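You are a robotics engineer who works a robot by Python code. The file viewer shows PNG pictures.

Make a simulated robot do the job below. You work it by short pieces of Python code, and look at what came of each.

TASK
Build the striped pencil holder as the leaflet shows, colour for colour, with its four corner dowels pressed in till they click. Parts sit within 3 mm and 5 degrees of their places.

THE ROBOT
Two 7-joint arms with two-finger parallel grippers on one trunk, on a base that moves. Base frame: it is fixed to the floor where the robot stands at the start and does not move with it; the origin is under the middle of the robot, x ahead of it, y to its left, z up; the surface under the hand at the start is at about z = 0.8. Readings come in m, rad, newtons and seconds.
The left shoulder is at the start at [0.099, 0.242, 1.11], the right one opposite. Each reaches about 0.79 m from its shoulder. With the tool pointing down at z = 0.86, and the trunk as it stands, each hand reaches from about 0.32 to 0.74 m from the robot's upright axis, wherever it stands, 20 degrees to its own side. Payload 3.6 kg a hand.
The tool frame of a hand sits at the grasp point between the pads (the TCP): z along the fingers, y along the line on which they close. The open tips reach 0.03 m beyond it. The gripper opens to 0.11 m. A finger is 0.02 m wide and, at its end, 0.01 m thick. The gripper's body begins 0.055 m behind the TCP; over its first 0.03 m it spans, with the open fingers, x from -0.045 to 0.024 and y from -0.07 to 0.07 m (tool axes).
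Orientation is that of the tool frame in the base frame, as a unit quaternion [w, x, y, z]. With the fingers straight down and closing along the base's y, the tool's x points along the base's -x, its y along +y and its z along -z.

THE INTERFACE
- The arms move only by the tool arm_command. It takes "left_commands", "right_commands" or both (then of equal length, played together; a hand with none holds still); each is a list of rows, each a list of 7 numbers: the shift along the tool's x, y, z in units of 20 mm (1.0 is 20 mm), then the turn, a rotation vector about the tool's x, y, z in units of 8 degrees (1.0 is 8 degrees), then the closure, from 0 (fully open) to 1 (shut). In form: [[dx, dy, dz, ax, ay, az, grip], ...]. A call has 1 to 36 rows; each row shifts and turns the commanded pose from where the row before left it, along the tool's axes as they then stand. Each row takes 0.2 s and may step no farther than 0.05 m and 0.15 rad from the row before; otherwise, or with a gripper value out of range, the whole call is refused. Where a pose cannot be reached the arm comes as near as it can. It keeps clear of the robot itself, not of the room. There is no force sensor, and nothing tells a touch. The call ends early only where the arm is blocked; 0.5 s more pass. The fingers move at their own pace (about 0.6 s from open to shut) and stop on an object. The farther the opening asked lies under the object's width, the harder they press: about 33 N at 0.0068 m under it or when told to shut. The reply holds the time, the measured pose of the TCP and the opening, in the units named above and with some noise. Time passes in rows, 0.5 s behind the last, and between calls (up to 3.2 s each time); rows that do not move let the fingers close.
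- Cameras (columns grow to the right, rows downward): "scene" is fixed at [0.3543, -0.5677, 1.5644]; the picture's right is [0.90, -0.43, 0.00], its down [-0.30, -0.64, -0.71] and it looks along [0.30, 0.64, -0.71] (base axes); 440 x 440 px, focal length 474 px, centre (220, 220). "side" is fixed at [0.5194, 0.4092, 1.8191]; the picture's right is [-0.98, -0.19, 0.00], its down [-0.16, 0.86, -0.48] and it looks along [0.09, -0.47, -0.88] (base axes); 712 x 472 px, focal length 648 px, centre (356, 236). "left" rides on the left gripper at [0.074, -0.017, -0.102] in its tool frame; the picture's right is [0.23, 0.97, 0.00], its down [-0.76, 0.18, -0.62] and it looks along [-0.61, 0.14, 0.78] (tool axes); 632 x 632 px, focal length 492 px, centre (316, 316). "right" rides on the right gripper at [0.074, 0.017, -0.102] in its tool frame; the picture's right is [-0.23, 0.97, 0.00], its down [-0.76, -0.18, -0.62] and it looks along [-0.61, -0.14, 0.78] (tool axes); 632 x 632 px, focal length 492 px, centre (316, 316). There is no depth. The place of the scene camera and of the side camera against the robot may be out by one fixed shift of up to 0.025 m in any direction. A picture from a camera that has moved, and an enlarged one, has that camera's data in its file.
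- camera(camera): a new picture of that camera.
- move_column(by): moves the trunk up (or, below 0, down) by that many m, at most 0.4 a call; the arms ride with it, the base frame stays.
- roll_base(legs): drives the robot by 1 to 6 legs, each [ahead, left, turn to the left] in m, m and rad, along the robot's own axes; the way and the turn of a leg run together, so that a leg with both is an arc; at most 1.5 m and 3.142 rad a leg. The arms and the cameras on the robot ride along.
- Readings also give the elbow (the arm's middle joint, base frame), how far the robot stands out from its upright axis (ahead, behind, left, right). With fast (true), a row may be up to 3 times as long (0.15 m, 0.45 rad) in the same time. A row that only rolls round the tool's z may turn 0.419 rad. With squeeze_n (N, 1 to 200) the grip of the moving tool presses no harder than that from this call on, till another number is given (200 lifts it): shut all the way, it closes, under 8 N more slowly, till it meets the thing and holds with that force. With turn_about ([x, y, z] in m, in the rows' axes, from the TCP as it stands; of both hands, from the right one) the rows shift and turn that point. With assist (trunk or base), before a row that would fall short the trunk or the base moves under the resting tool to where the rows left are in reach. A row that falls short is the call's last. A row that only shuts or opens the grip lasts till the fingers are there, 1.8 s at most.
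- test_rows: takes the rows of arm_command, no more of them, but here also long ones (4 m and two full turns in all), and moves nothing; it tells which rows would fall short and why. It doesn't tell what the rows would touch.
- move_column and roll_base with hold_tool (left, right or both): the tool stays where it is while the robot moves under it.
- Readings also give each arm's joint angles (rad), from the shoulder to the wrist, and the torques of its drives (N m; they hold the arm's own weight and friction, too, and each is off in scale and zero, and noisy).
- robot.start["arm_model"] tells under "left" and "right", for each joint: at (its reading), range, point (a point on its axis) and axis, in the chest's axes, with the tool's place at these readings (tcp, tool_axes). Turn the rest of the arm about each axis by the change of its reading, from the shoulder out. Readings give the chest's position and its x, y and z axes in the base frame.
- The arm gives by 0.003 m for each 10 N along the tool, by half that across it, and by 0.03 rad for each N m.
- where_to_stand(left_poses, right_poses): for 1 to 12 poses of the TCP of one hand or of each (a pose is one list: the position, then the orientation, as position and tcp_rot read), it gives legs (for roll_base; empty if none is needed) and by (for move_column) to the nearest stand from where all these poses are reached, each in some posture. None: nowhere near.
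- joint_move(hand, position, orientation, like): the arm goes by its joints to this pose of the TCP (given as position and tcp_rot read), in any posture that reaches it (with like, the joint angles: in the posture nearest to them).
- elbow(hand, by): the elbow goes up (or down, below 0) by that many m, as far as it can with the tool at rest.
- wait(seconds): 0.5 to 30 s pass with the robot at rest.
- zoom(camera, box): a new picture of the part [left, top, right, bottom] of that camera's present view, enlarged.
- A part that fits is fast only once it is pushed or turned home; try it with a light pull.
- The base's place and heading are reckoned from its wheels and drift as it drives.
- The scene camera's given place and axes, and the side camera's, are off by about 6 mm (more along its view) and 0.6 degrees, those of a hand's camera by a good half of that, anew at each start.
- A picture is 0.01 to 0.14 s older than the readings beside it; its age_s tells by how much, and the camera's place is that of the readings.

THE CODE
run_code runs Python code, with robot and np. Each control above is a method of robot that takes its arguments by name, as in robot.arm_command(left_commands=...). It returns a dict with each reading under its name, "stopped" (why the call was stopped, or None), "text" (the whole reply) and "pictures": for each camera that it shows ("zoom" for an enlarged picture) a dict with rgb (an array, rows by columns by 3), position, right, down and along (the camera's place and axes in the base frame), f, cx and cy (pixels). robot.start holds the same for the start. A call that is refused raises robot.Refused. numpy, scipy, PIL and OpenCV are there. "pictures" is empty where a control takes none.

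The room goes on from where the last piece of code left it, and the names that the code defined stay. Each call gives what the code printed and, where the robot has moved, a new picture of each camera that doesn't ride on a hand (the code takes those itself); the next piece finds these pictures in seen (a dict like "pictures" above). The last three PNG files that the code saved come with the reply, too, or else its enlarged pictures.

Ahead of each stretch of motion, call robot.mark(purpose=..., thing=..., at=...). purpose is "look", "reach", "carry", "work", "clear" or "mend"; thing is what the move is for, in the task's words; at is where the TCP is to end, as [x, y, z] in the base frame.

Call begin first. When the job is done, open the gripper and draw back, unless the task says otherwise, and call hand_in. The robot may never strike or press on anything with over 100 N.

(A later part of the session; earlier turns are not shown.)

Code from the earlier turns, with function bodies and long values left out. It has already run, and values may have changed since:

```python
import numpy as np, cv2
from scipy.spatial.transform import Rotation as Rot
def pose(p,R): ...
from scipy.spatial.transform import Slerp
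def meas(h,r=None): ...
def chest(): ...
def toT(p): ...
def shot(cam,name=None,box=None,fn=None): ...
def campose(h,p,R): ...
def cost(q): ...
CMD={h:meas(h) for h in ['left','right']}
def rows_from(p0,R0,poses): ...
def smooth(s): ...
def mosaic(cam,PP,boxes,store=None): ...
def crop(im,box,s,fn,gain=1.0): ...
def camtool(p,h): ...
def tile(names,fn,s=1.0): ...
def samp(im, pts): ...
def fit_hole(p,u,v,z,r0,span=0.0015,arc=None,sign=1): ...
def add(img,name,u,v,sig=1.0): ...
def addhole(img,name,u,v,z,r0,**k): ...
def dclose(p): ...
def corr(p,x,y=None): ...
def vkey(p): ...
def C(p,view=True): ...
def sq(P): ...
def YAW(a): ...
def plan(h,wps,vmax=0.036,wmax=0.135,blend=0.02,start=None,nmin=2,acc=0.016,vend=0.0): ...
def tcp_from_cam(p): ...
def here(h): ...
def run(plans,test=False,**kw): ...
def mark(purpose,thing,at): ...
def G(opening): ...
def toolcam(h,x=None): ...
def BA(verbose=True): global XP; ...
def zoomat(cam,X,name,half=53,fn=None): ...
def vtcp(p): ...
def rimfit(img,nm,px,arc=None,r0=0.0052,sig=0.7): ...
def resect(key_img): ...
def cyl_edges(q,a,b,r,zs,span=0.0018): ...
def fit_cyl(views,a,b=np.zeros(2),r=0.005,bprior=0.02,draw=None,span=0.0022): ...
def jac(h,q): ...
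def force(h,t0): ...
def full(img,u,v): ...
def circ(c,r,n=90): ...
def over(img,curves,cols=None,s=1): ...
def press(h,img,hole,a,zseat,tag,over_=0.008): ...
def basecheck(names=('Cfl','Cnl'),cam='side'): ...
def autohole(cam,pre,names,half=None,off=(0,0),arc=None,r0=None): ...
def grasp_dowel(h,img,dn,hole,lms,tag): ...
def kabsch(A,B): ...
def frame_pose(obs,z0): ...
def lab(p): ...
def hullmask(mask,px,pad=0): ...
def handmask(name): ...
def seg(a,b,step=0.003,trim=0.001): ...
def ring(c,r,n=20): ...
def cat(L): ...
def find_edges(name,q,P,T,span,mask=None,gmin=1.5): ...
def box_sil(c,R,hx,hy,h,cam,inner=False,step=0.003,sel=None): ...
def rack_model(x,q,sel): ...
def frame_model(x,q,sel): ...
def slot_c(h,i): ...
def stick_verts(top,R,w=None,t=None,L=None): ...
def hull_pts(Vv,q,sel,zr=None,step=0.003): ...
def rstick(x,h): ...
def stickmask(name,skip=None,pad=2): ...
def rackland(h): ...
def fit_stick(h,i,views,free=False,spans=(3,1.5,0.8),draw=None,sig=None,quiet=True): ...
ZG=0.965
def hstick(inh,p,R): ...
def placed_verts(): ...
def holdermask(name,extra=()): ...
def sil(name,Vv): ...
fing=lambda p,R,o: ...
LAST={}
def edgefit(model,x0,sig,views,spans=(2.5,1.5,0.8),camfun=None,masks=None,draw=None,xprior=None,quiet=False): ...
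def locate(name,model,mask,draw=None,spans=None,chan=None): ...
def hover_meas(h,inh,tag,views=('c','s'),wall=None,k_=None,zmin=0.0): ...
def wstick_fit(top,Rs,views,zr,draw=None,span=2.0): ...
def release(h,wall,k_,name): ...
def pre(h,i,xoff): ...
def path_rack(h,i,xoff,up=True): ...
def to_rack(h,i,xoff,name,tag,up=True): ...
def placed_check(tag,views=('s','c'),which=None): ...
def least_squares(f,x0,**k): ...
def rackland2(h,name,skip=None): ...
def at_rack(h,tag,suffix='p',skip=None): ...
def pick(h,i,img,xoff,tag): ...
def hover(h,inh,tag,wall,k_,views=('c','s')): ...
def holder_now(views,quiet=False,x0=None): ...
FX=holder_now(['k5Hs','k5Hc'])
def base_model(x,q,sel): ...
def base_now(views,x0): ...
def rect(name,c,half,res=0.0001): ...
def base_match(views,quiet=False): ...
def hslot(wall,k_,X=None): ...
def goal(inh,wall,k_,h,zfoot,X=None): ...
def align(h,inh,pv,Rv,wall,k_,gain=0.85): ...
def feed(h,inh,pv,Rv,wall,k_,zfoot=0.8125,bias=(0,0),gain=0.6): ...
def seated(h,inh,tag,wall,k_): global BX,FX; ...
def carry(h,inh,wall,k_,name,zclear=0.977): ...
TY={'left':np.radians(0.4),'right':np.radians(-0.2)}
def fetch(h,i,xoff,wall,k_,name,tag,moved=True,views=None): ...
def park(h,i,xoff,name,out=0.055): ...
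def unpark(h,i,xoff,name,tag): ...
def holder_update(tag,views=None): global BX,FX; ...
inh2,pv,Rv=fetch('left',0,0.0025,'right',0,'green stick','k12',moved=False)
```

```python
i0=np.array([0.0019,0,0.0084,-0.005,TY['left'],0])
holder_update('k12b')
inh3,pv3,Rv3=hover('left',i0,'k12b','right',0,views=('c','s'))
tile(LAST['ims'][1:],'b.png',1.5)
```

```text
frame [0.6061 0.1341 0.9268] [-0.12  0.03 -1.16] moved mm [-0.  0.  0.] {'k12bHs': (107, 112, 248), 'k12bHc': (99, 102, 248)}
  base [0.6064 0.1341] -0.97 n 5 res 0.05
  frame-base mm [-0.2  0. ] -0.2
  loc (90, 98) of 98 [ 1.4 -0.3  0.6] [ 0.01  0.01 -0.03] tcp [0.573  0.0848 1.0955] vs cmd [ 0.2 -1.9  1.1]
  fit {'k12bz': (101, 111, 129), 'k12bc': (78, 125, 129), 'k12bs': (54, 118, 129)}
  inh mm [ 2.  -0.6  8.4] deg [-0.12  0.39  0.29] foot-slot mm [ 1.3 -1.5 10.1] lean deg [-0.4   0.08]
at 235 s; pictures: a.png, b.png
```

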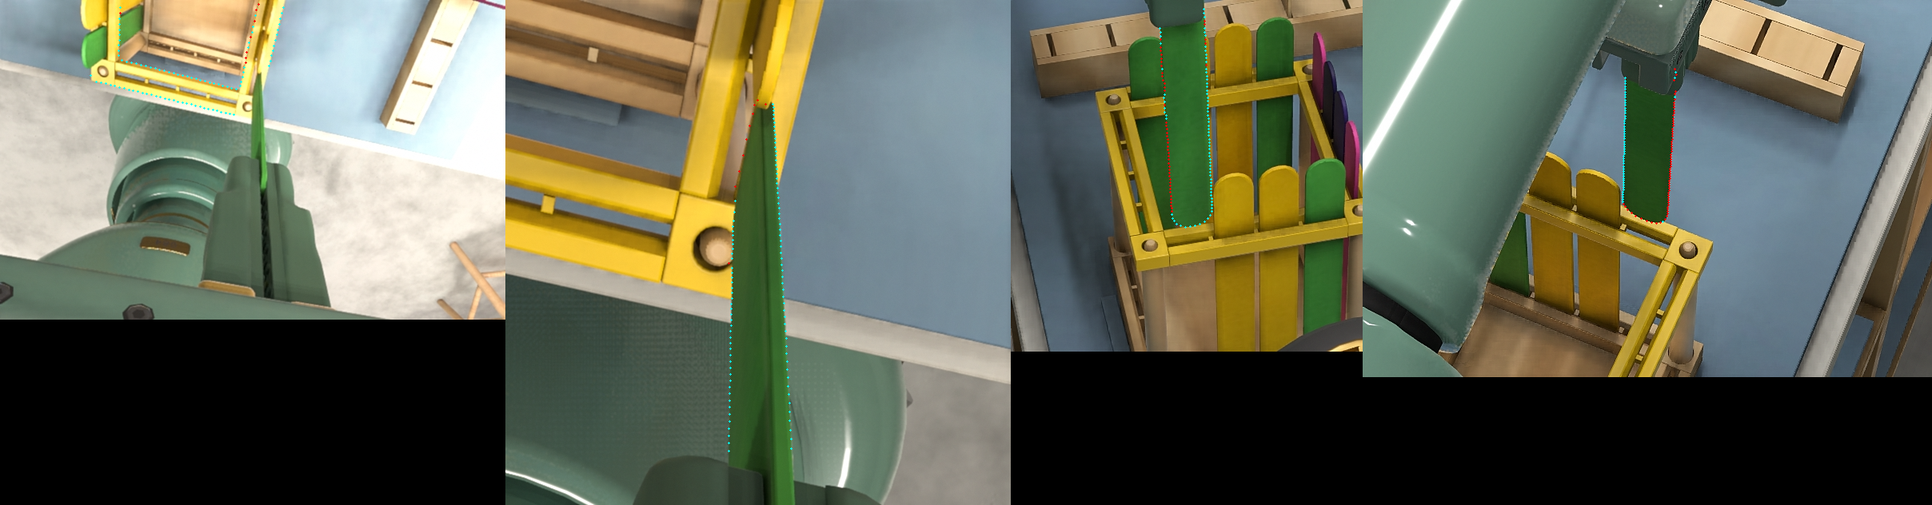

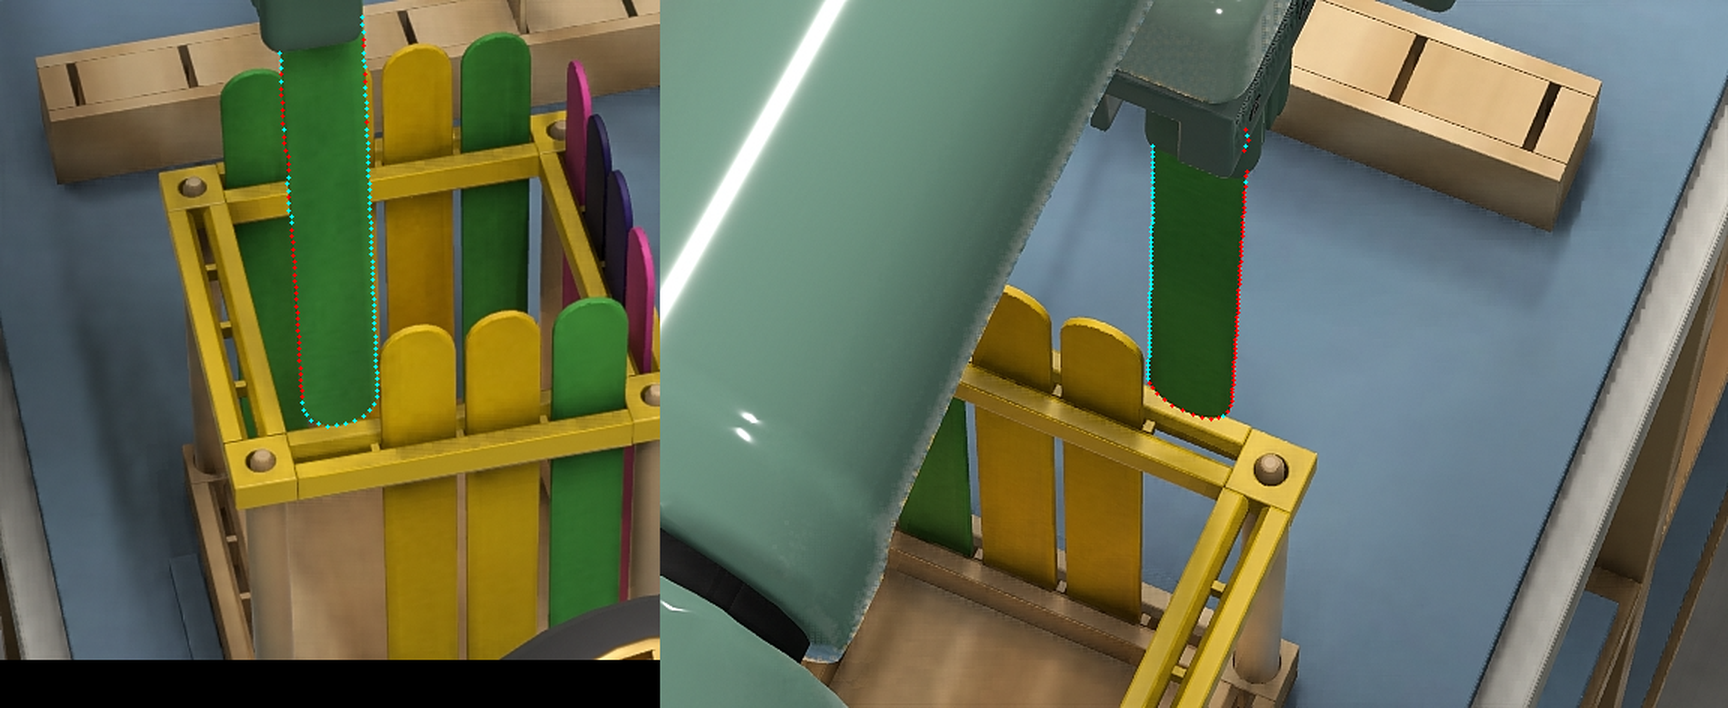

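```python
feed('left',inh3,pv3,Rv3,'right',0,zfoot=0.8122,bias=(0.0006,0),gain=0.72)
e=seated('left',inh3,'k12','right',0)
```

```text
left t 238.0 n 13 at [0.5715 0.0862 0.9702] err mm [-2.42  0.84 -0.95] deg [ 0.02 -0.03  0.01] open 0.0007 q [1.915, 0.056, -1.501, 1.782, -2.1, 1.991, 1.058]
  F [-4.6 -1.8 -3.5] b [ 0.6 -0.5  0.3]
  frame [0.6064 0.1344 0.9267] [ 0.03  0.06 -1.41] moved mm [ 0.3  0.3 -0.1] {'k12eHs': (81, 98, 248), 'k12eHc': (77, 87, 248)}
  base [0.6063 0.1343] -1.11 n 4 res 0.02
  frame-base mm [0.1 0.2] -0.3
  loc (69, 84) of 84 [1. 0. 1.] [ 0.   -0.01 -0.04] tcp [0.5725 0.0862 0.9713] vs cmd [-1.4  0.9  0.1]
  foot mm (xy vs base slot, z vs floor) [-0.5  0.3  0.3] lean [-0.02 -0.05]
at 238 s; pictures: scene, side, a.png
```

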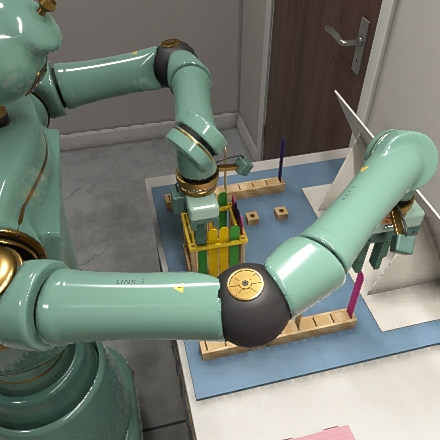

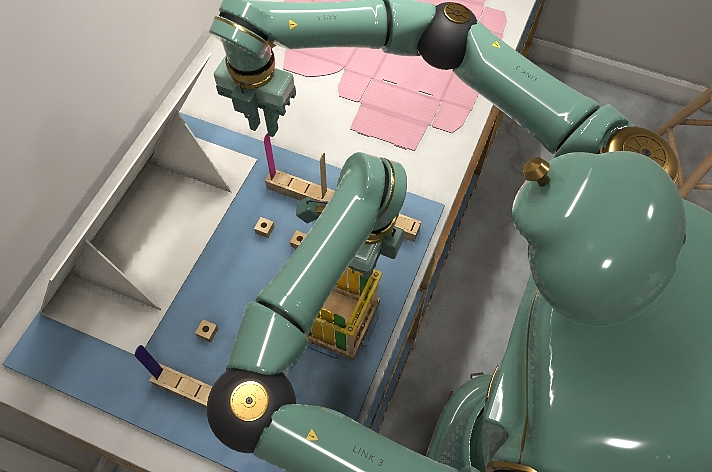

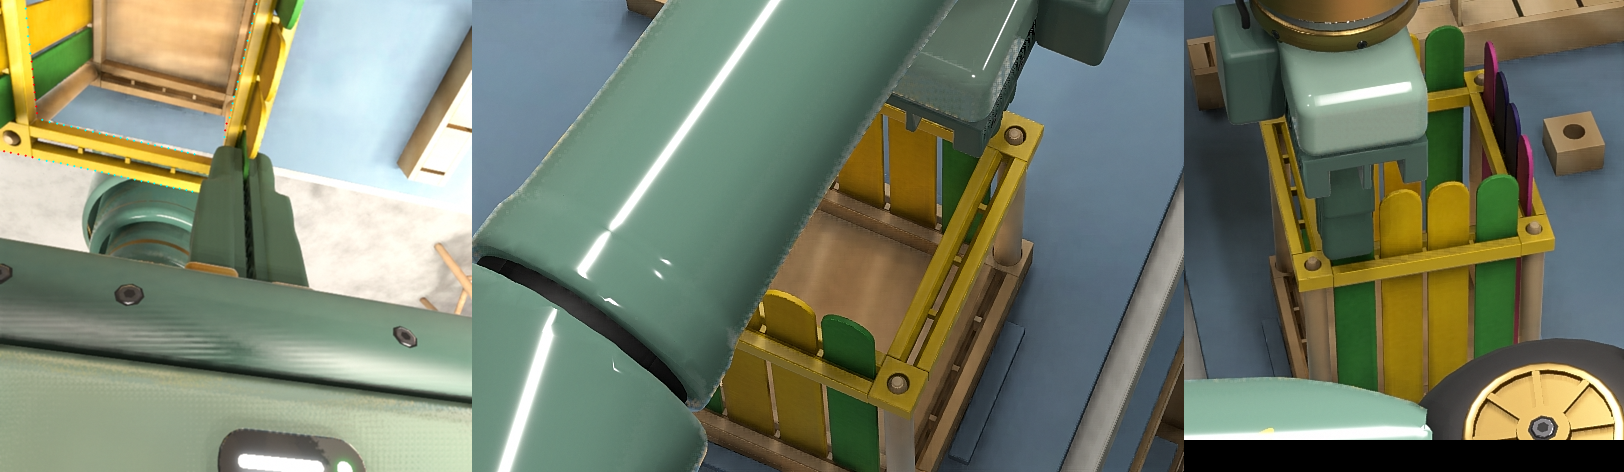

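```python
release('left','right',0,'green stick')
mark('reach','navy stick',np.r_[pre('left',2,-0.0025)[0][:2],ZG])
run({'left':path_rack('left',2,-0.0025)})
def carry_plan(h,inh,wall,k_,zclear=0.982,start=None):
    ph,R=goal(inh,wall,k_,h,0.9268+0.009);p0,R0=start or CMD[h];zc=ph[2]-0.9358+zclear;sg=1 if h=='right' else -1
    via=np.array([p0[0]+(0.1 if p0[0]<0.77 else 0.15)*(ph[0]-p0[0]),p0[1]+sg*0.04,p0[2]+0.11])
    via2=np.array([p0[0]+0.7*(ph[0]-p0[0]),FX[1]-sg*0.09,zc])
    sl=Slerp([0,1],Rot.from_matrix(np.array([R0,R])))
    return plan(h,[(p0+[0,0,0.045],None,1,0.02),(via,R0,1),(via2,sl(0.6).as_matrix(),1),(np.r_[ph[:2],zc],R,1,0.028),(ph+[0,0,0.008],None,1,0.014),(ph,None,1,0.003)],blend=0.015,start=(p0,R0))
p0,R0=CMD['right'];pg=np.r_[p0[:2],ZG]
ps=[(pg,R0,1)]+carry_plan('right',np.array([0,0,0.008,0,0,0]),'front',0,start=(pg,R0))
print(np.array([p[0] for p in ps]).round(3))
run({'right':ps},test=True)
```

```text
left t 239.4 n 1 at [0.5699 0.0878 0.9694] err mm [-3.98  2.47 -1.76] deg [ 0.05  0.05 -0.17] open 0.0108 q [1.913, 0.056, -1.504, 1.784, -2.101, 1.99, 1.059]
left t 243.7 n 17 at [0.6133 0.3378 1.004 ] err mm [-1.9   0.66  1.05] deg [-0.16  0.02 -0.32] open 0.0218 q [1.855, 0.836, -1.321, 2.1, -2.203, 2.26, 2.037]
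[[ 0.817 -0.067  0.965]
 [ 0.817 -0.067  0.973]
 [ 0.817 -0.067  0.992]
 [ 0.815 -0.065  1.011]
 [ 0.803 -0.052  1.034]
 [ 0.787 -0.036  1.061]
 [ 0.764 -0.02   1.081]
 [ 0.735 -0.005  1.095]
 [ 0.705  0.01   1.108]
 [ 0.676  0.024  1.122]
 [ 0.646  0.039  1.135]
 [ 0.623  0.054  1.14 ]
 [ 0.601  0.072  1.14 ]
 [ 0.579  0.089  1.14 ]
 [ 0.562  0.102  1.138]
 [ 0.558  0.105  1.129]
 [ 0.558  0.105  1.115]
 [ 0.558  0.105  1.103]
 [ 0.558  0.105  1.099]
 [ 0.558  0.105  1.096]
 [ 0.558  0.105  1.094]]
test: every row is in reach 21
at 244 s; pictures: scene, side
```

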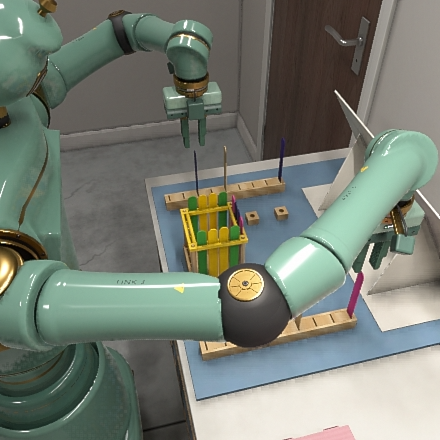

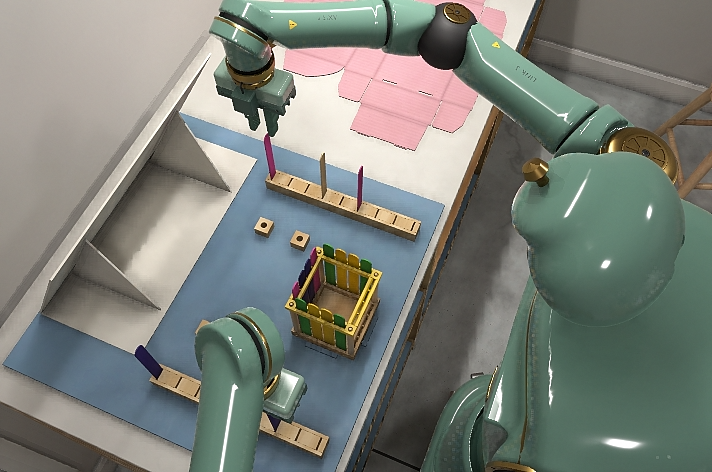

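```python
carry.__defaults__=(0.981,)
inh2,pv,Rv=fetch('right',8,0.0,'front',0,'pink stick','k13',moved=False)
```

```text
loc (128, 132) of 131 [-0.8 -0.1  0.4] [-0.01 -0.01 -0.03] tcp [ 0.8171 -0.0682  1.0021] vs cmd [-0.3 -1.1 -0.9]
  frame [0.6065 0.1344 0.9267] [-0.07  0.12 -1.45] moved mm [ 0. -0. -0.] {'k13Hs': (141, 153, 248), 'k13Hc': (83, 85, 248)}
  base [0.6064 0.1342] -1.18 n 5 res 0.0
  frame-base mm [0.1 0.3] -0.27
   right 1 top off mm [ 0.1 -0.3  0.2] [(38, 43), (39, 43)]
   right 0 top off mm [-0.7 -0.2  0.2] [(33, 43), (43, 43)]
stick [-1.9  0.1] [-0.4  0.2] 0.9568 {'k13p': (120, 123, 123)}
right t 245.0 n 4 at [ 0.8196 -0.0668  0.966 ] err mm [1.75 0.26 0.97] deg [-0.13  0.22  0.25] open 0.0185 q [1.847, 0.459, -1.466, 1.086, -2.314, 2.108, 1.477]
  loc (124, 128) of 127 [-0.8 -1.1 -0.4] [ 0.   -0.03  0.04] tcp [ 0.8188 -0.0679  0.9656] vs cmd [ 1.  -0.8  0.6]
grasp err tool mm [ 0.8 -1.  -0.6] [-0.13  0.22  0.2 ]
right t 245.6 n 2 at [ 0.8171 -0.066   0.9666] err mm [-0.81  1.29  1.07] deg [-0.01  0.   -0.16] open 0.0009 q [1.843, 0.464, -1.464, 1.098, -2.314, 2.107, 1.487]
  loc (123, 123) of 123 [ 0.3 -1.2 -1.5] [ 0.02  0.08 -0.09] tcp [ 0.8175 -0.0672  0.9651] vs cmd [-0.5  0.1 -0.5]
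in hand [-0.0002  0.      0.0077 -0.0037  0.      0.    ] 0.0009
right t 249.9 n 20 at [0.5562 0.1069 1.0928] err mm [-1.48  1.69 -0.96] deg [ 0.41 -0.18  0.16] open 0.0009 q [2.025, 0.298, -1.189, 1.937, -2.124, 2.429, 2.403]
  loc (85, 99) of 112 [-0.8 -1.1  1.4] [ 0.03 -0.05  0.05] tcp [0.5553 0.1058 1.0943] vs cmd [-2.3  0.5  0.5]
  fit {'k13z': (103, 107, 129), 'k13s': (111, 111, 129)}
  inh mm [-0.9 -0.2  8.4] deg [-0.12 -0.19  0.22] foot-slot mm [-1.6  2.1  8.9] lean deg [-0.17 -0.29]
at 250 s; pictures: scene, side, b.png, a.png
```

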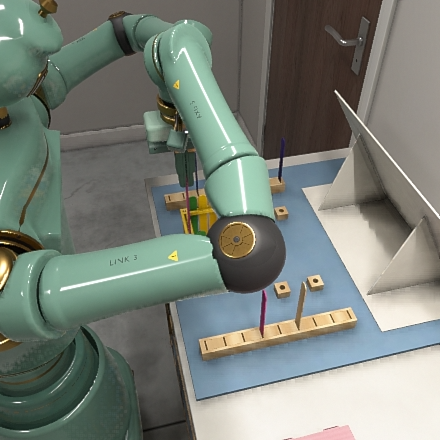

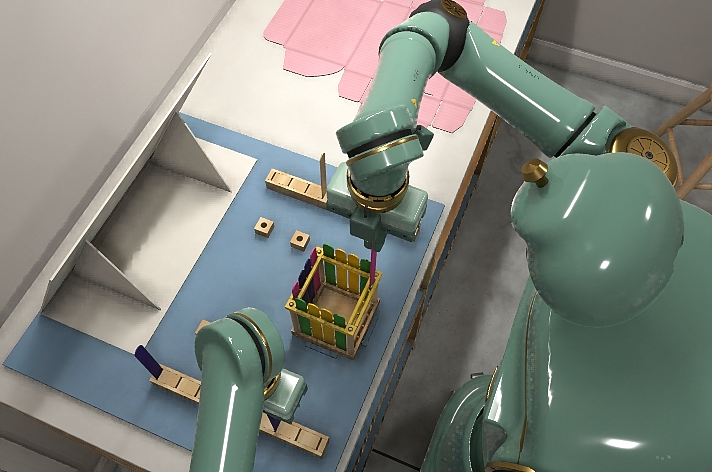

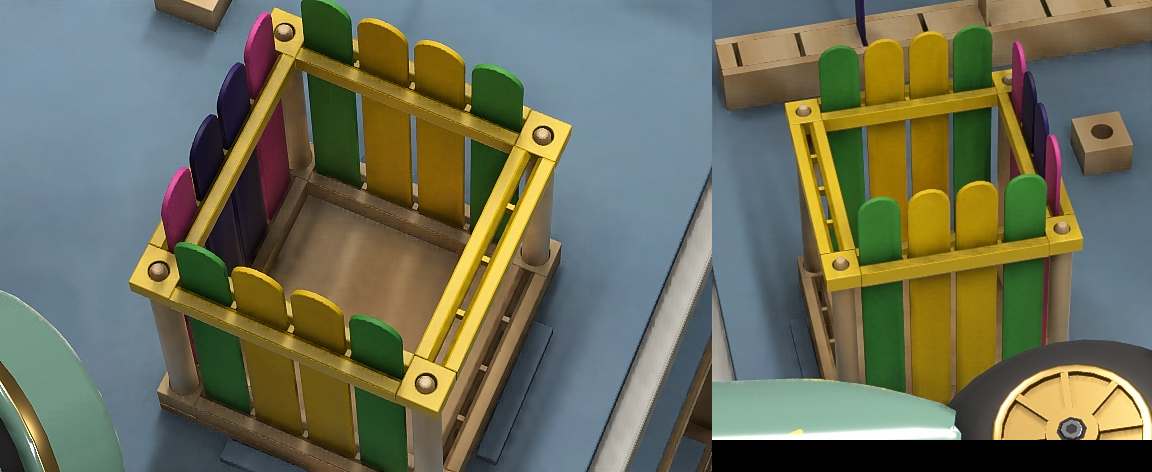

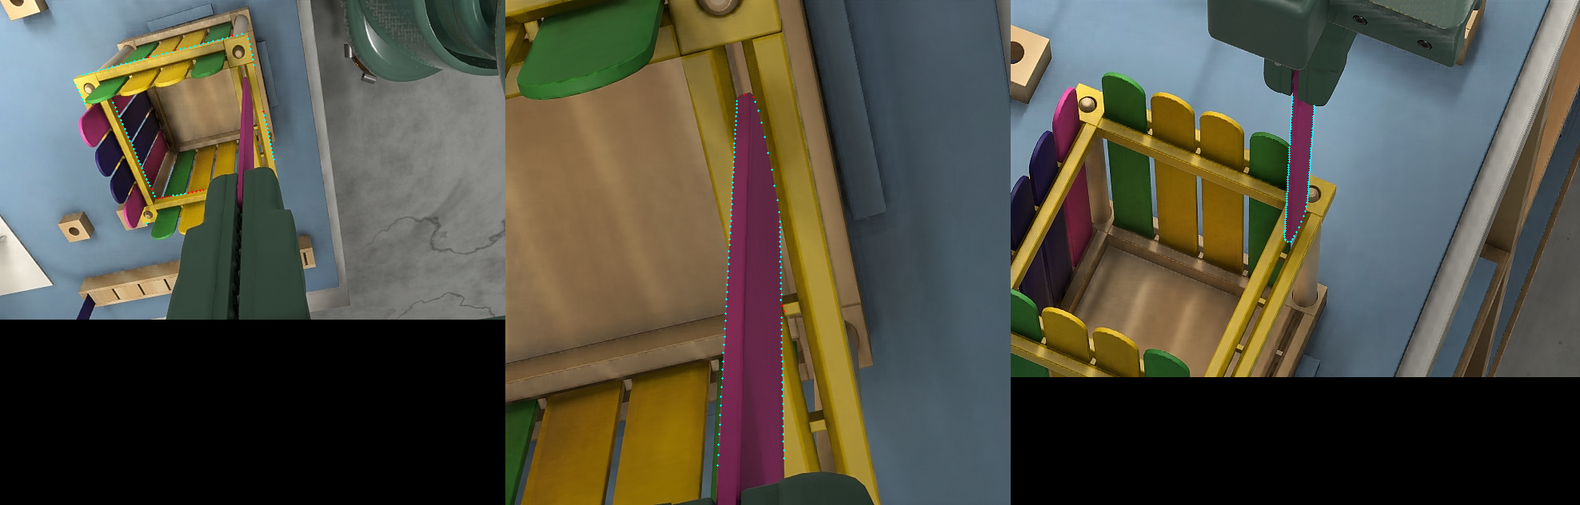

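```python
feed('right',inh2,pv,Rv,'front',0,zfoot=0.8122,bias=(0.0005,0),gain=0.8)
HV=('s',)
e=seated('right',inh2,'k13','front',0)
```

```text
right t 252.8 n 13 at [0.5575 0.1062 0.9719] err mm [-0.01  2.08  0.94] deg [-0.3  -0.14 -0.46] open 0.0009 q [1.738, 0.34, -1.339, 2.094, -2.309, 2.243, 2.552]
  F [-5.9 -3.2 -2.1] b [0.  0.1 0.1]
  frame [0.606  0.1344 0.9267] [-0.02  0.04 -1.55] moved mm [-0.5 -0.   0. ] {'k13eHs': (115, 135, 248)}
  base [0.6062 0.1341] -1.41 n 2 res 0.01
  frame-base mm [-0.2  0.3] -0.14
  loc (56, 70) of 69 [-0.8 -1.5 -0.7] [ 0.03 -0.03  0.03] tcp [0.5567 0.1047 0.9713] vs cmd [-0.8  0.6  0.3]
  foot mm (xy vs base slot, z vs floor) [-0.1 -0.3  0.3] lean [-0.14  0.33]
at 253 s; pictures: scene, side, a.png
```

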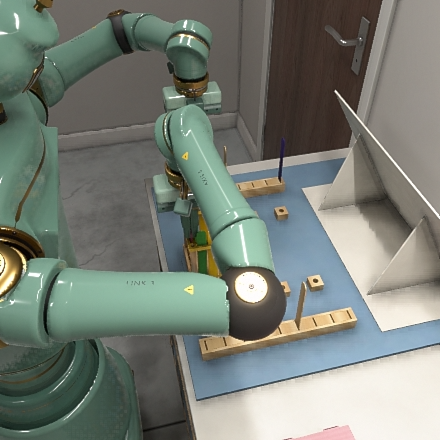

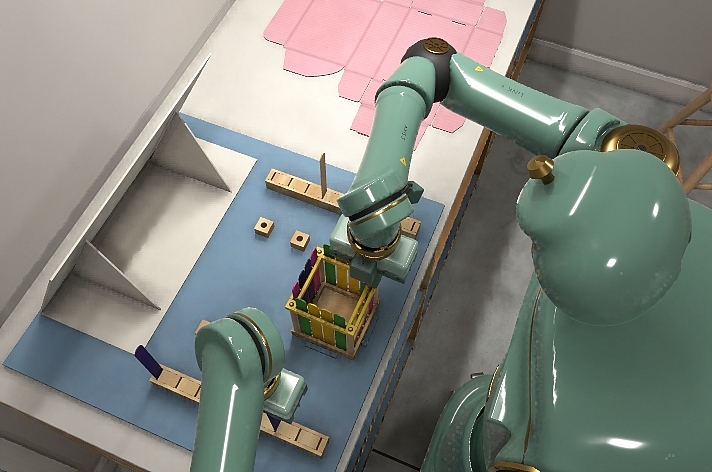

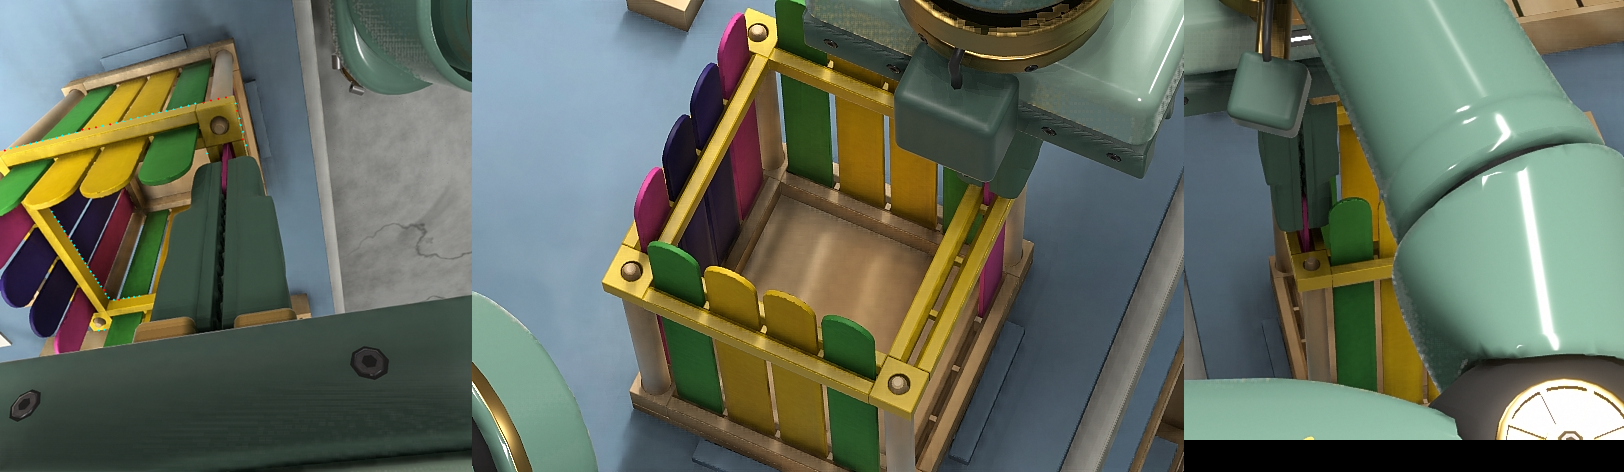

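```python
release('right','front',0,'pink stick')
mark('reach','pink stick',np.r_[pre('right',3,0.002)[0][:2],ZG])
run({'right':path_rack('right',3,0.002)})
HV=('s','c')
inh2,pv,Rv=fetch('left',2,-0.0025,'front',1,'navy stick','k14',moved=False)
```

```text
right t 253.5 n 1 at [0.5569 0.1062 0.9692] err mm [-0.57  2.02 -1.76] deg [-0.43 -0.06 -0.52] open 0.0108 q [1.735, 0.34, -1.34, 2.094, -2.313, 2.239, 2.553]
right t 256.4 n 11 at [ 0.6471 -0.0635  1.001 ] err mm [-0.11  0.81 -1.99] deg [-0.27  0.37 -0.22] open 0.0224 q [1.876, 0.833, -1.403, 1.965, -2.206, 2.204, 1.951]
  loc (181, 187) of 186 [0.4 1.8 0.3] [ 0.01 -0.02  0.03] tcp [0.6137 0.3397 1.0044] vs cmd [-1.4  2.5  1.4]
  frame [0.606  0.1344 0.9267] [-0.09  0.11 -1.61] moved mm [-0.  0. -0.] {'k14Hs': (133, 146, 248), 'k14Hc': (60, 65, 248)}
  base [0.6062 0.1341] -1.38 n 5 res 0.0
  frame-base mm [-0.2  0.3] -0.23
   right 0 top off mm [-0.2 -0.2  0.2] [(33, 43), (43, 43)]
   front 0 top off mm [ 0.2 -1.3 -0.1] [(39, 43), (43, 43)]
stick [-2.4  0.5] [-0.5  0.1] 0.9568 {'k14p': (120, 123, 123)}
left t 257.6 n 4 at [0.6149 0.3364 0.9637] err mm [-0.66 -1.27 -1.33] deg [0.19 0.1  0.15] open 0.0184 q [1.731, 0.838, -1.342, 2.121, -2.276, 2.182, 2.084]
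  loc (170, 176) of 175 [0.2 1.4 1.1] [ 0.01 -0.06  0.13] tcp [0.6151 0.3378 0.9647] vs cmd [-0.5  0.1 -0.3]
grasp err tool mm [ 0.1 -0.5  0.3] [0.2  0.07 0.02]
left t 258.1 n 1 at [0.6153 0.3367 0.9639] err mm [ 0.17 -1.14 -0.87] deg [-0.03  0.03  0.13] open 0.0007 q [1.733, 0.838, -1.342, 2.119, -2.274, 2.182, 2.082]
  loc (154, 167) of 167 [0.1 1.4 0.7] [-0.01 -0.05  0.13] tcp [0.6153 0.3381 0.9646] vs cmd [ 0.2  0.3 -0.2]
in hand [-0.0029  0.      0.0072 -0.006   0.      0.    ] 0.0007
left t 262.0 n 18 at [0.5589 0.1278 1.0911] err mm [ 1.14 -0.76 -2.16] deg [ 0.07 -0.13  0.36] open 0.0006 q [2.018, 0.131, -1.23, 1.792, -2.161, 2.396, 2.395]
  loc (118, 132) of 132 [-0.9  0.6  2.9] [ 0.01  0.02 -0.04] tcp [0.558  0.1284 1.094 ] vs cmd [ 0.3 -0.2  0.7]
  fit {'k14z': (98, 99, 129), 'k14c': (117, 123, 129), 'k14s': (83, 91, 129)}
  inh mm [-3.9 -0.5  8.3] deg [0.06 0.37 0.18] foot-slot mm [0.1 0.2 8.7] lean deg [-0.1  -0.49]
at 262 s; pictures: scene, side, b.png, a.png
```

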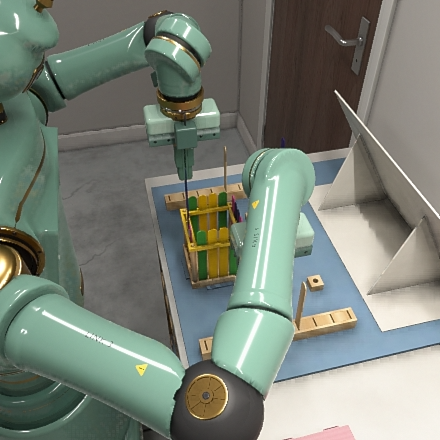

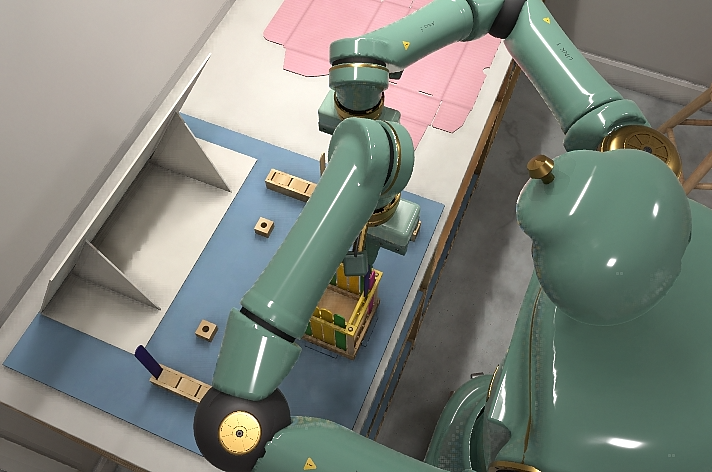

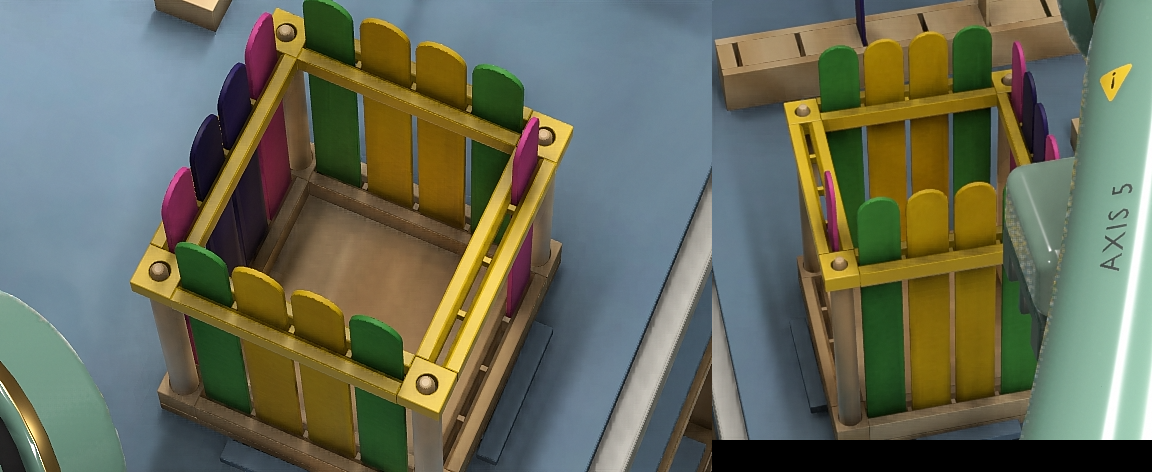

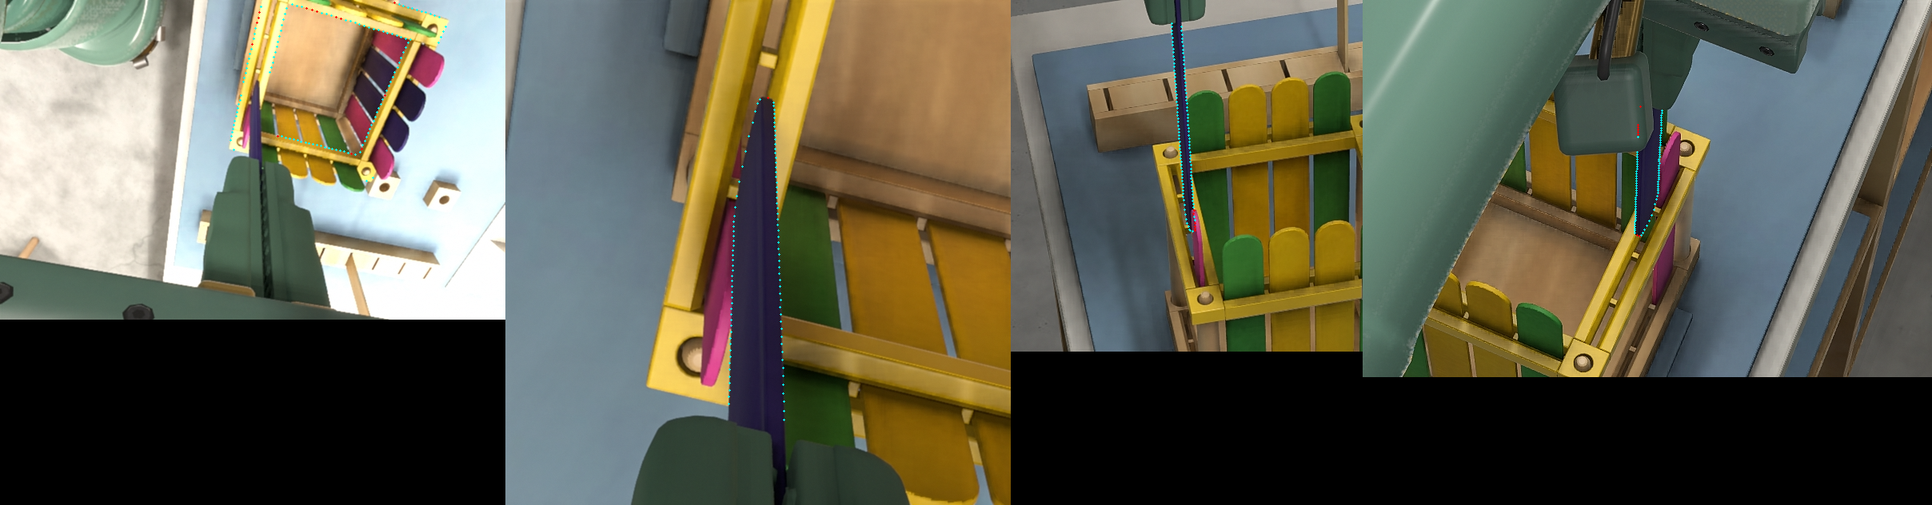

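```python
feed('left',inh2,pv,Rv,'front',1,zfoot=0.8122,bias=(0.0007,0),gain=0.7)
e=seated('left',inh2,'k14','front',1)
```

```text
left t 264.9 n 13 at [0.5595 0.1286 0.9708] err mm [ 0.23 -0.44 -0.23] deg [-0.09  0.17 -0.09] open 0.0009 q [1.74, 0.168, -1.347, 1.943, -2.334, 2.236, 2.519]
  F [-2.2 -1.9 -1. ] b [ 0.8 -0.1  0.2]
  frame [0.6073 0.1352 0.9269] [ 0.03  0.12 -1.22] moved mm [1.4 0.7 0.3] {'k14eHs': (37, 56, 248), 'k14eHc': (27, 43, 248)}
  base [0.6065 0.1343] -1.33 n 2 res 0.01
  frame-base mm [0.8 0.9] 0.11
  loc (83, 106) of 94 [0.1 1.  2.1] [ 0.    0.01 -0.06] tcp [0.5596 0.1296 0.9729] vs cmd [0.3 0.6 1.9]
  foot mm (xy vs base slot, z vs floor) [0.2 0.2 2. ] lean [0.19 0.1 ]
at 265 s; pictures: scene, side, a.png
```

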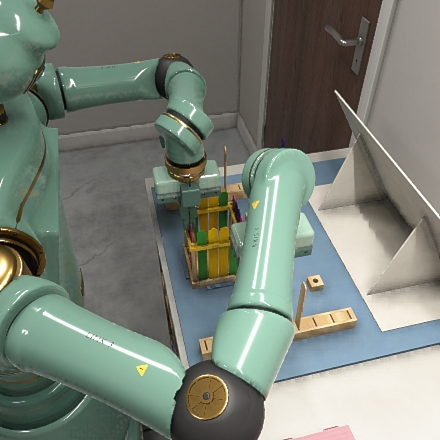

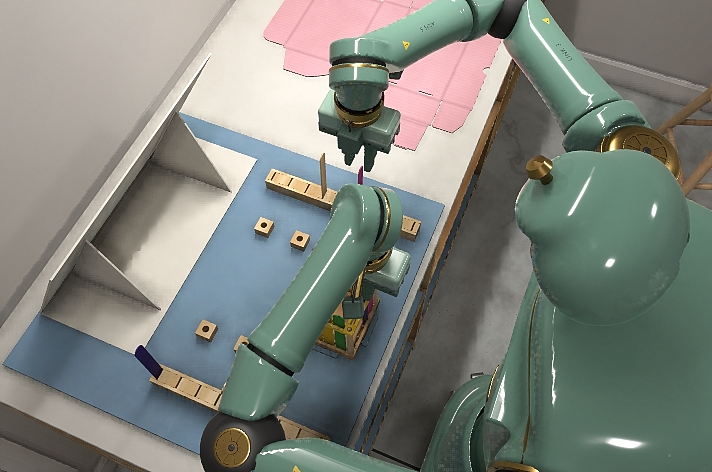

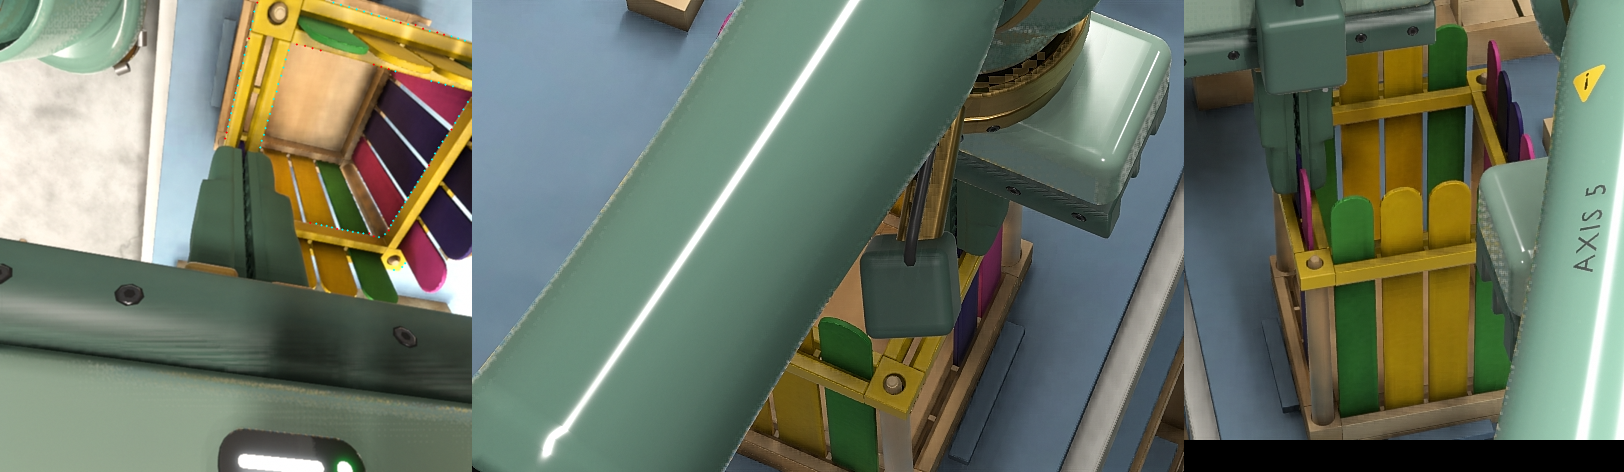

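```python
ps=path_rack('left',8,-0.0025);print(len(ps),ps[-1][0])
pg=np.r_[ps[-1][0][:2],ZG];R0=ps[-1][1]
ps2=ps[1::2]+[ps[-1],(pg,R0,1)]+carry_plan('left',np.array([-0.0025,0,0.008,0,0,0]),'front',2,start=(pg,R0),zclear=0.981)
print(np.array([p[0] for p in ps2]).round(3))
run({'left':ps2},test=True)
```

```text
15 [0.8195 0.3361 1.003 ]
[[0.559 0.129 0.998]
 [0.577 0.143 1.022]
 [0.63  0.185 1.022]
 [0.683 0.228 1.022]
 [0.737 0.27  1.022]
 [0.79  0.313 1.022]
 [0.819 0.336 1.01 ]
 [0.819 0.336 1.003]
 [0.819 0.336 0.965]
 [0.819 0.336 0.972]
 [0.819 0.336 0.991]
 [0.818 0.334 1.009]
 [0.807 0.323 1.031]
 [0.791 0.307 1.057]
 [0.771 0.292 1.079]
 [0.743 0.277 1.092]
 [0.714 0.263 1.105]
 [0.686 0.249 1.118]
 [0.657 0.235 1.131]
 [0.632 0.22  1.139]
 [0.613 0.201 1.139]
 [0.594 0.183 1.139]
 [0.575 0.164 1.139]
 [0.562 0.152 1.136]
 [0.56  0.149 1.126]
 [0.56  0.149 1.113]
 [0.56  0.149 1.102]
 [0.56  0.149 1.099]
 [0.56  0.149 1.096]
 [0.56  0.149 1.094]]
test: every row is in reach 30
at 265 s; pictures: scene, side
```

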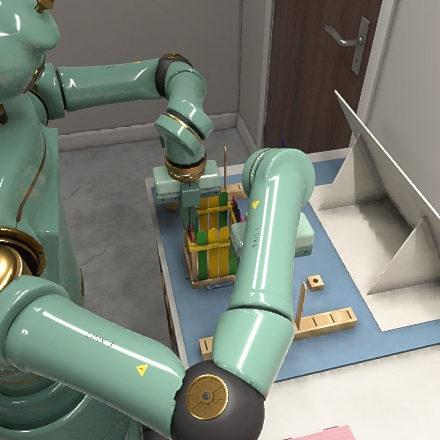

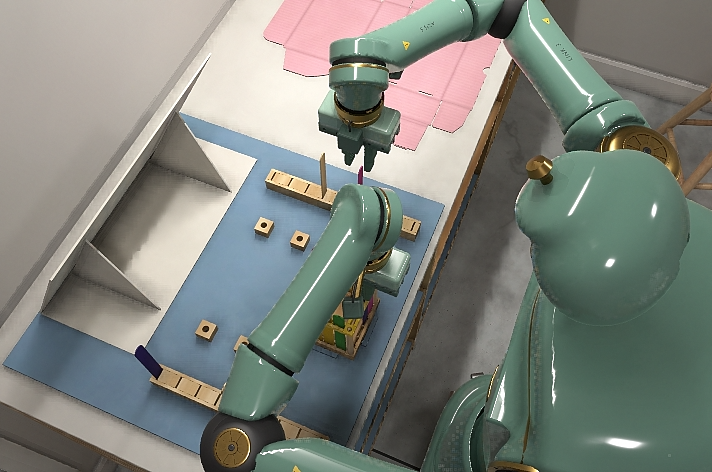

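```python
release('left','front',1,'navy stick')
inh2,pv,Rv=fetch('left',8,-0.0025,'front',2,'navy stick','k15',moved=True)
```

```text
left t 265.6 n 1 at [0.5594 0.1294 0.9688] err mm [ 0.14  0.41 -2.18] deg [-0.07  0.27 -0.12] open 0.0108 q [1.737, 0.168, -1.349, 1.946, -2.335, 2.234, 2.522]
left t 269.4 n 15 at [0.8212 0.3368 1.0006] err mm [ 1.7   0.63 -2.42] deg [ 0.1   0.22 -0.35] open 0.0215 q [1.948, 0.396, -1.569, 1.016, -2.199, 2.101, 1.47]
  loc (121, 134) of 133 [ 0.6 -0.1  0.9] [-0.01 -0.02  0.03] tcp [0.8218 0.3366 1.0015] vs cmd [ 2.3  0.5 -1.5]
  frame [0.6073 0.1349 0.9268] [-0.05 -0.04 -1.5 ] moved mm [ 0.  -0.3 -0.1] {'k15Hs': (129, 140, 248), 'k15Hc': (56, 60, 248)}
  base [0.6066 0.1343] -1.31 n 3 res 0.01
  frame-base mm [0.8 0.6] -0.19
   front 0 top off mm [-0.2 -1.2  0.2] [(38, 43), (43, 43)]
   front 1 top off mm [-0.  -0.6 -0.2] [(41, 43), (36, 43)]
stick [-1.9  0.4] [-0.4  0. ] 0.9568 {'k15p': (117, 123, 123)}
left t 270.8 n 4 at [0.8199 0.3352 0.9627] err mm [ 0.05 -1.29 -2.33] deg [-0.16 -0.24  0.31] open 0.0186 q [1.869, 0.419, -1.546, 1.07, -2.213, 2.023, 1.55]
  loc (108, 116) of 116 [0.4 1.3 2. ] [ 0.01 -0.    0.05] tcp [0.8203 0.3365 0.9647] vs cmd [ 0.4 -0.  -0.3]
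grasp err tool mm [-0.   0.4  0.3] [-0.14 -0.26  0.27]
left t 271.3 n 1 at [0.8195 0.335  0.9643] err mm [-0.76 -1.48 -0.39] deg [0.04 0.3  0.06] open 0.0008 q [1.871, 0.419, -1.548, 1.066, -2.211, 2.026, 1.546]
  loc (100, 113) of 113 [0.7 1.5 0.6] [ 0.01 -0.02  0.08] tcp [0.8203 0.3366 0.9649] vs cmd [-0.   0.   0.2]
in hand [-0.0025  0.      0.0075 -0.0013  0.      0.    ] 0.0008
left t 275.8 n 21 at [0.557  0.1487 1.0913] err mm [-2.6  -0.11 -2.35] deg [-0.03 -0.31 -0.01] open 0.0008 q [1.979, 0.188, -1.199, 1.859, -2.199, 2.438, 2.365]
  loc (119, 125) of 125 [0.5 0.  2.7] [ 0.01  0.07 -0.07] tcp [0.5575 0.1487 1.094 ] vs cmd [-2.1 -0.1  0.3]
  fit {'k15z': (98, 100, 129), 'k15c': (122, 123, 129), 'k15s': (74, 95, 129)}
  inh mm [-3.6 -0.6  8.8] deg [0.33 0.39 0.01] foot-slot mm [-1.8 -0.2  8. ] lean deg [-0.32 -0.38]
at 276 s; pictures: scene, side, b.png, a.png
```

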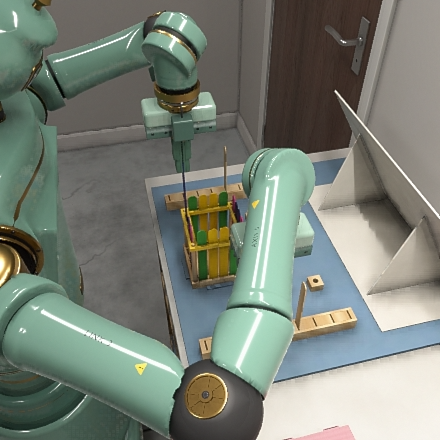

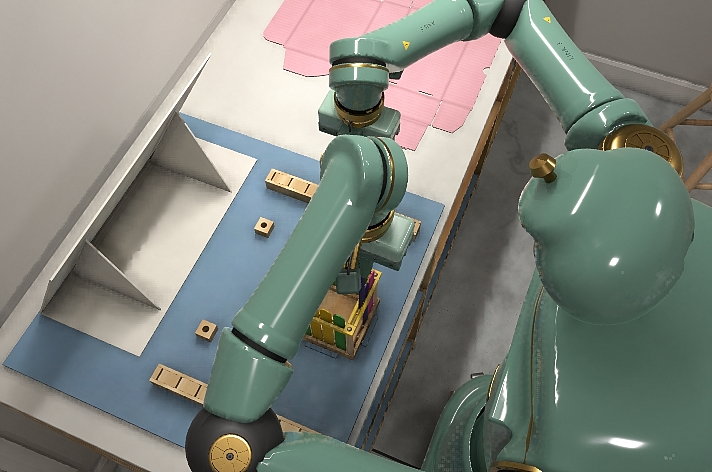

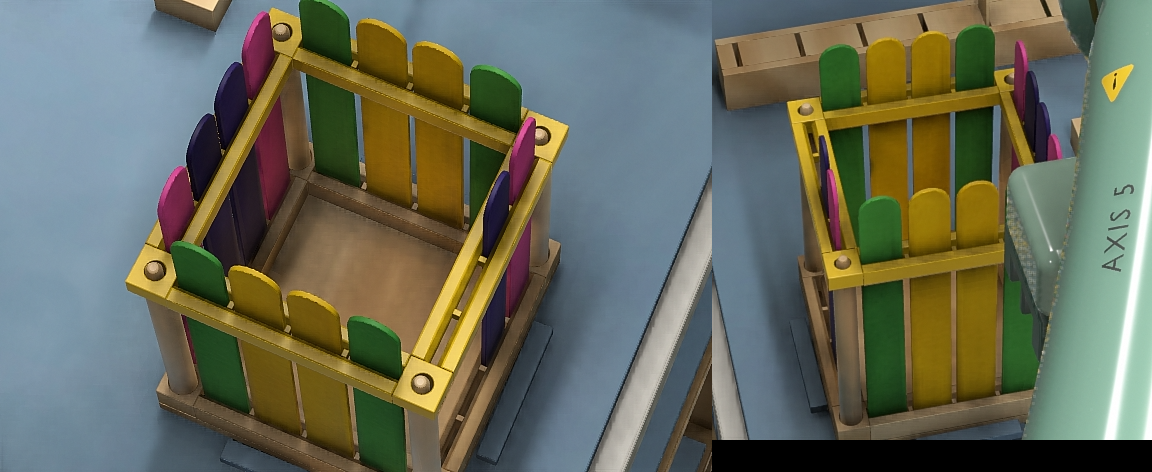

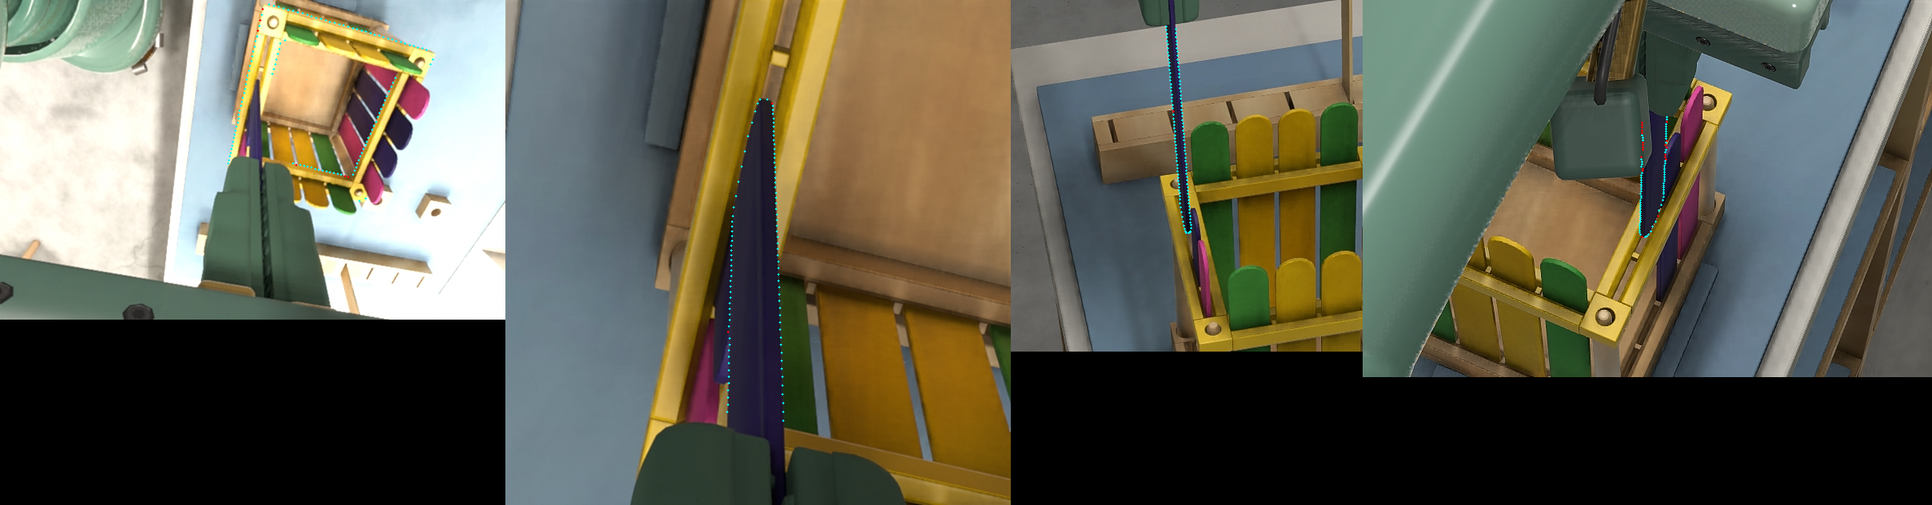

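```python
feed('left',inh2,pv,Rv,'front',2,zfoot=0.8120,bias=(0.0004,-0.0002),gain=0.8)
e=seated('left',inh2,'k15','front',2)
```

```text
left t 278.8 n 13 at [0.5592 0.1479 0.9703] err mm [-0.21 -0.99 -0.88] deg [-0.01  0.09 -0.02] open 0.0008 q [1.709, 0.229, -1.33, 1.998, -2.356, 2.258, 2.499]
  F [-4.2 -0.6 -3.4] b [-0.  -0.2  0.1]
  frame [0.6059 0.1343 0.9266] [ 0.04  0.05 -0.72] moved mm [-1.4 -0.6 -0.2] {'k15eHs': (20, 41, 248), 'k15eHc': (64, 76, 248)}
  base [0.6063 0.1348] -0.34 n 1 res 0.0
  frame-base mm [-0.3 -0.5] -0.37
  loc (71, 88) of 86 [-0.2  0.3  1.1] [ 0.03  0.08 -0.04] tcp [0.559  0.1483 0.9714] vs cmd [-0.4 -0.7  0.2]
  foot mm (xy vs base slot, z vs floor) [-0.1 -0.5  0. ] lean [ 0.06 -0.03]
at 279 s; pictures: scene, side, a.png
```

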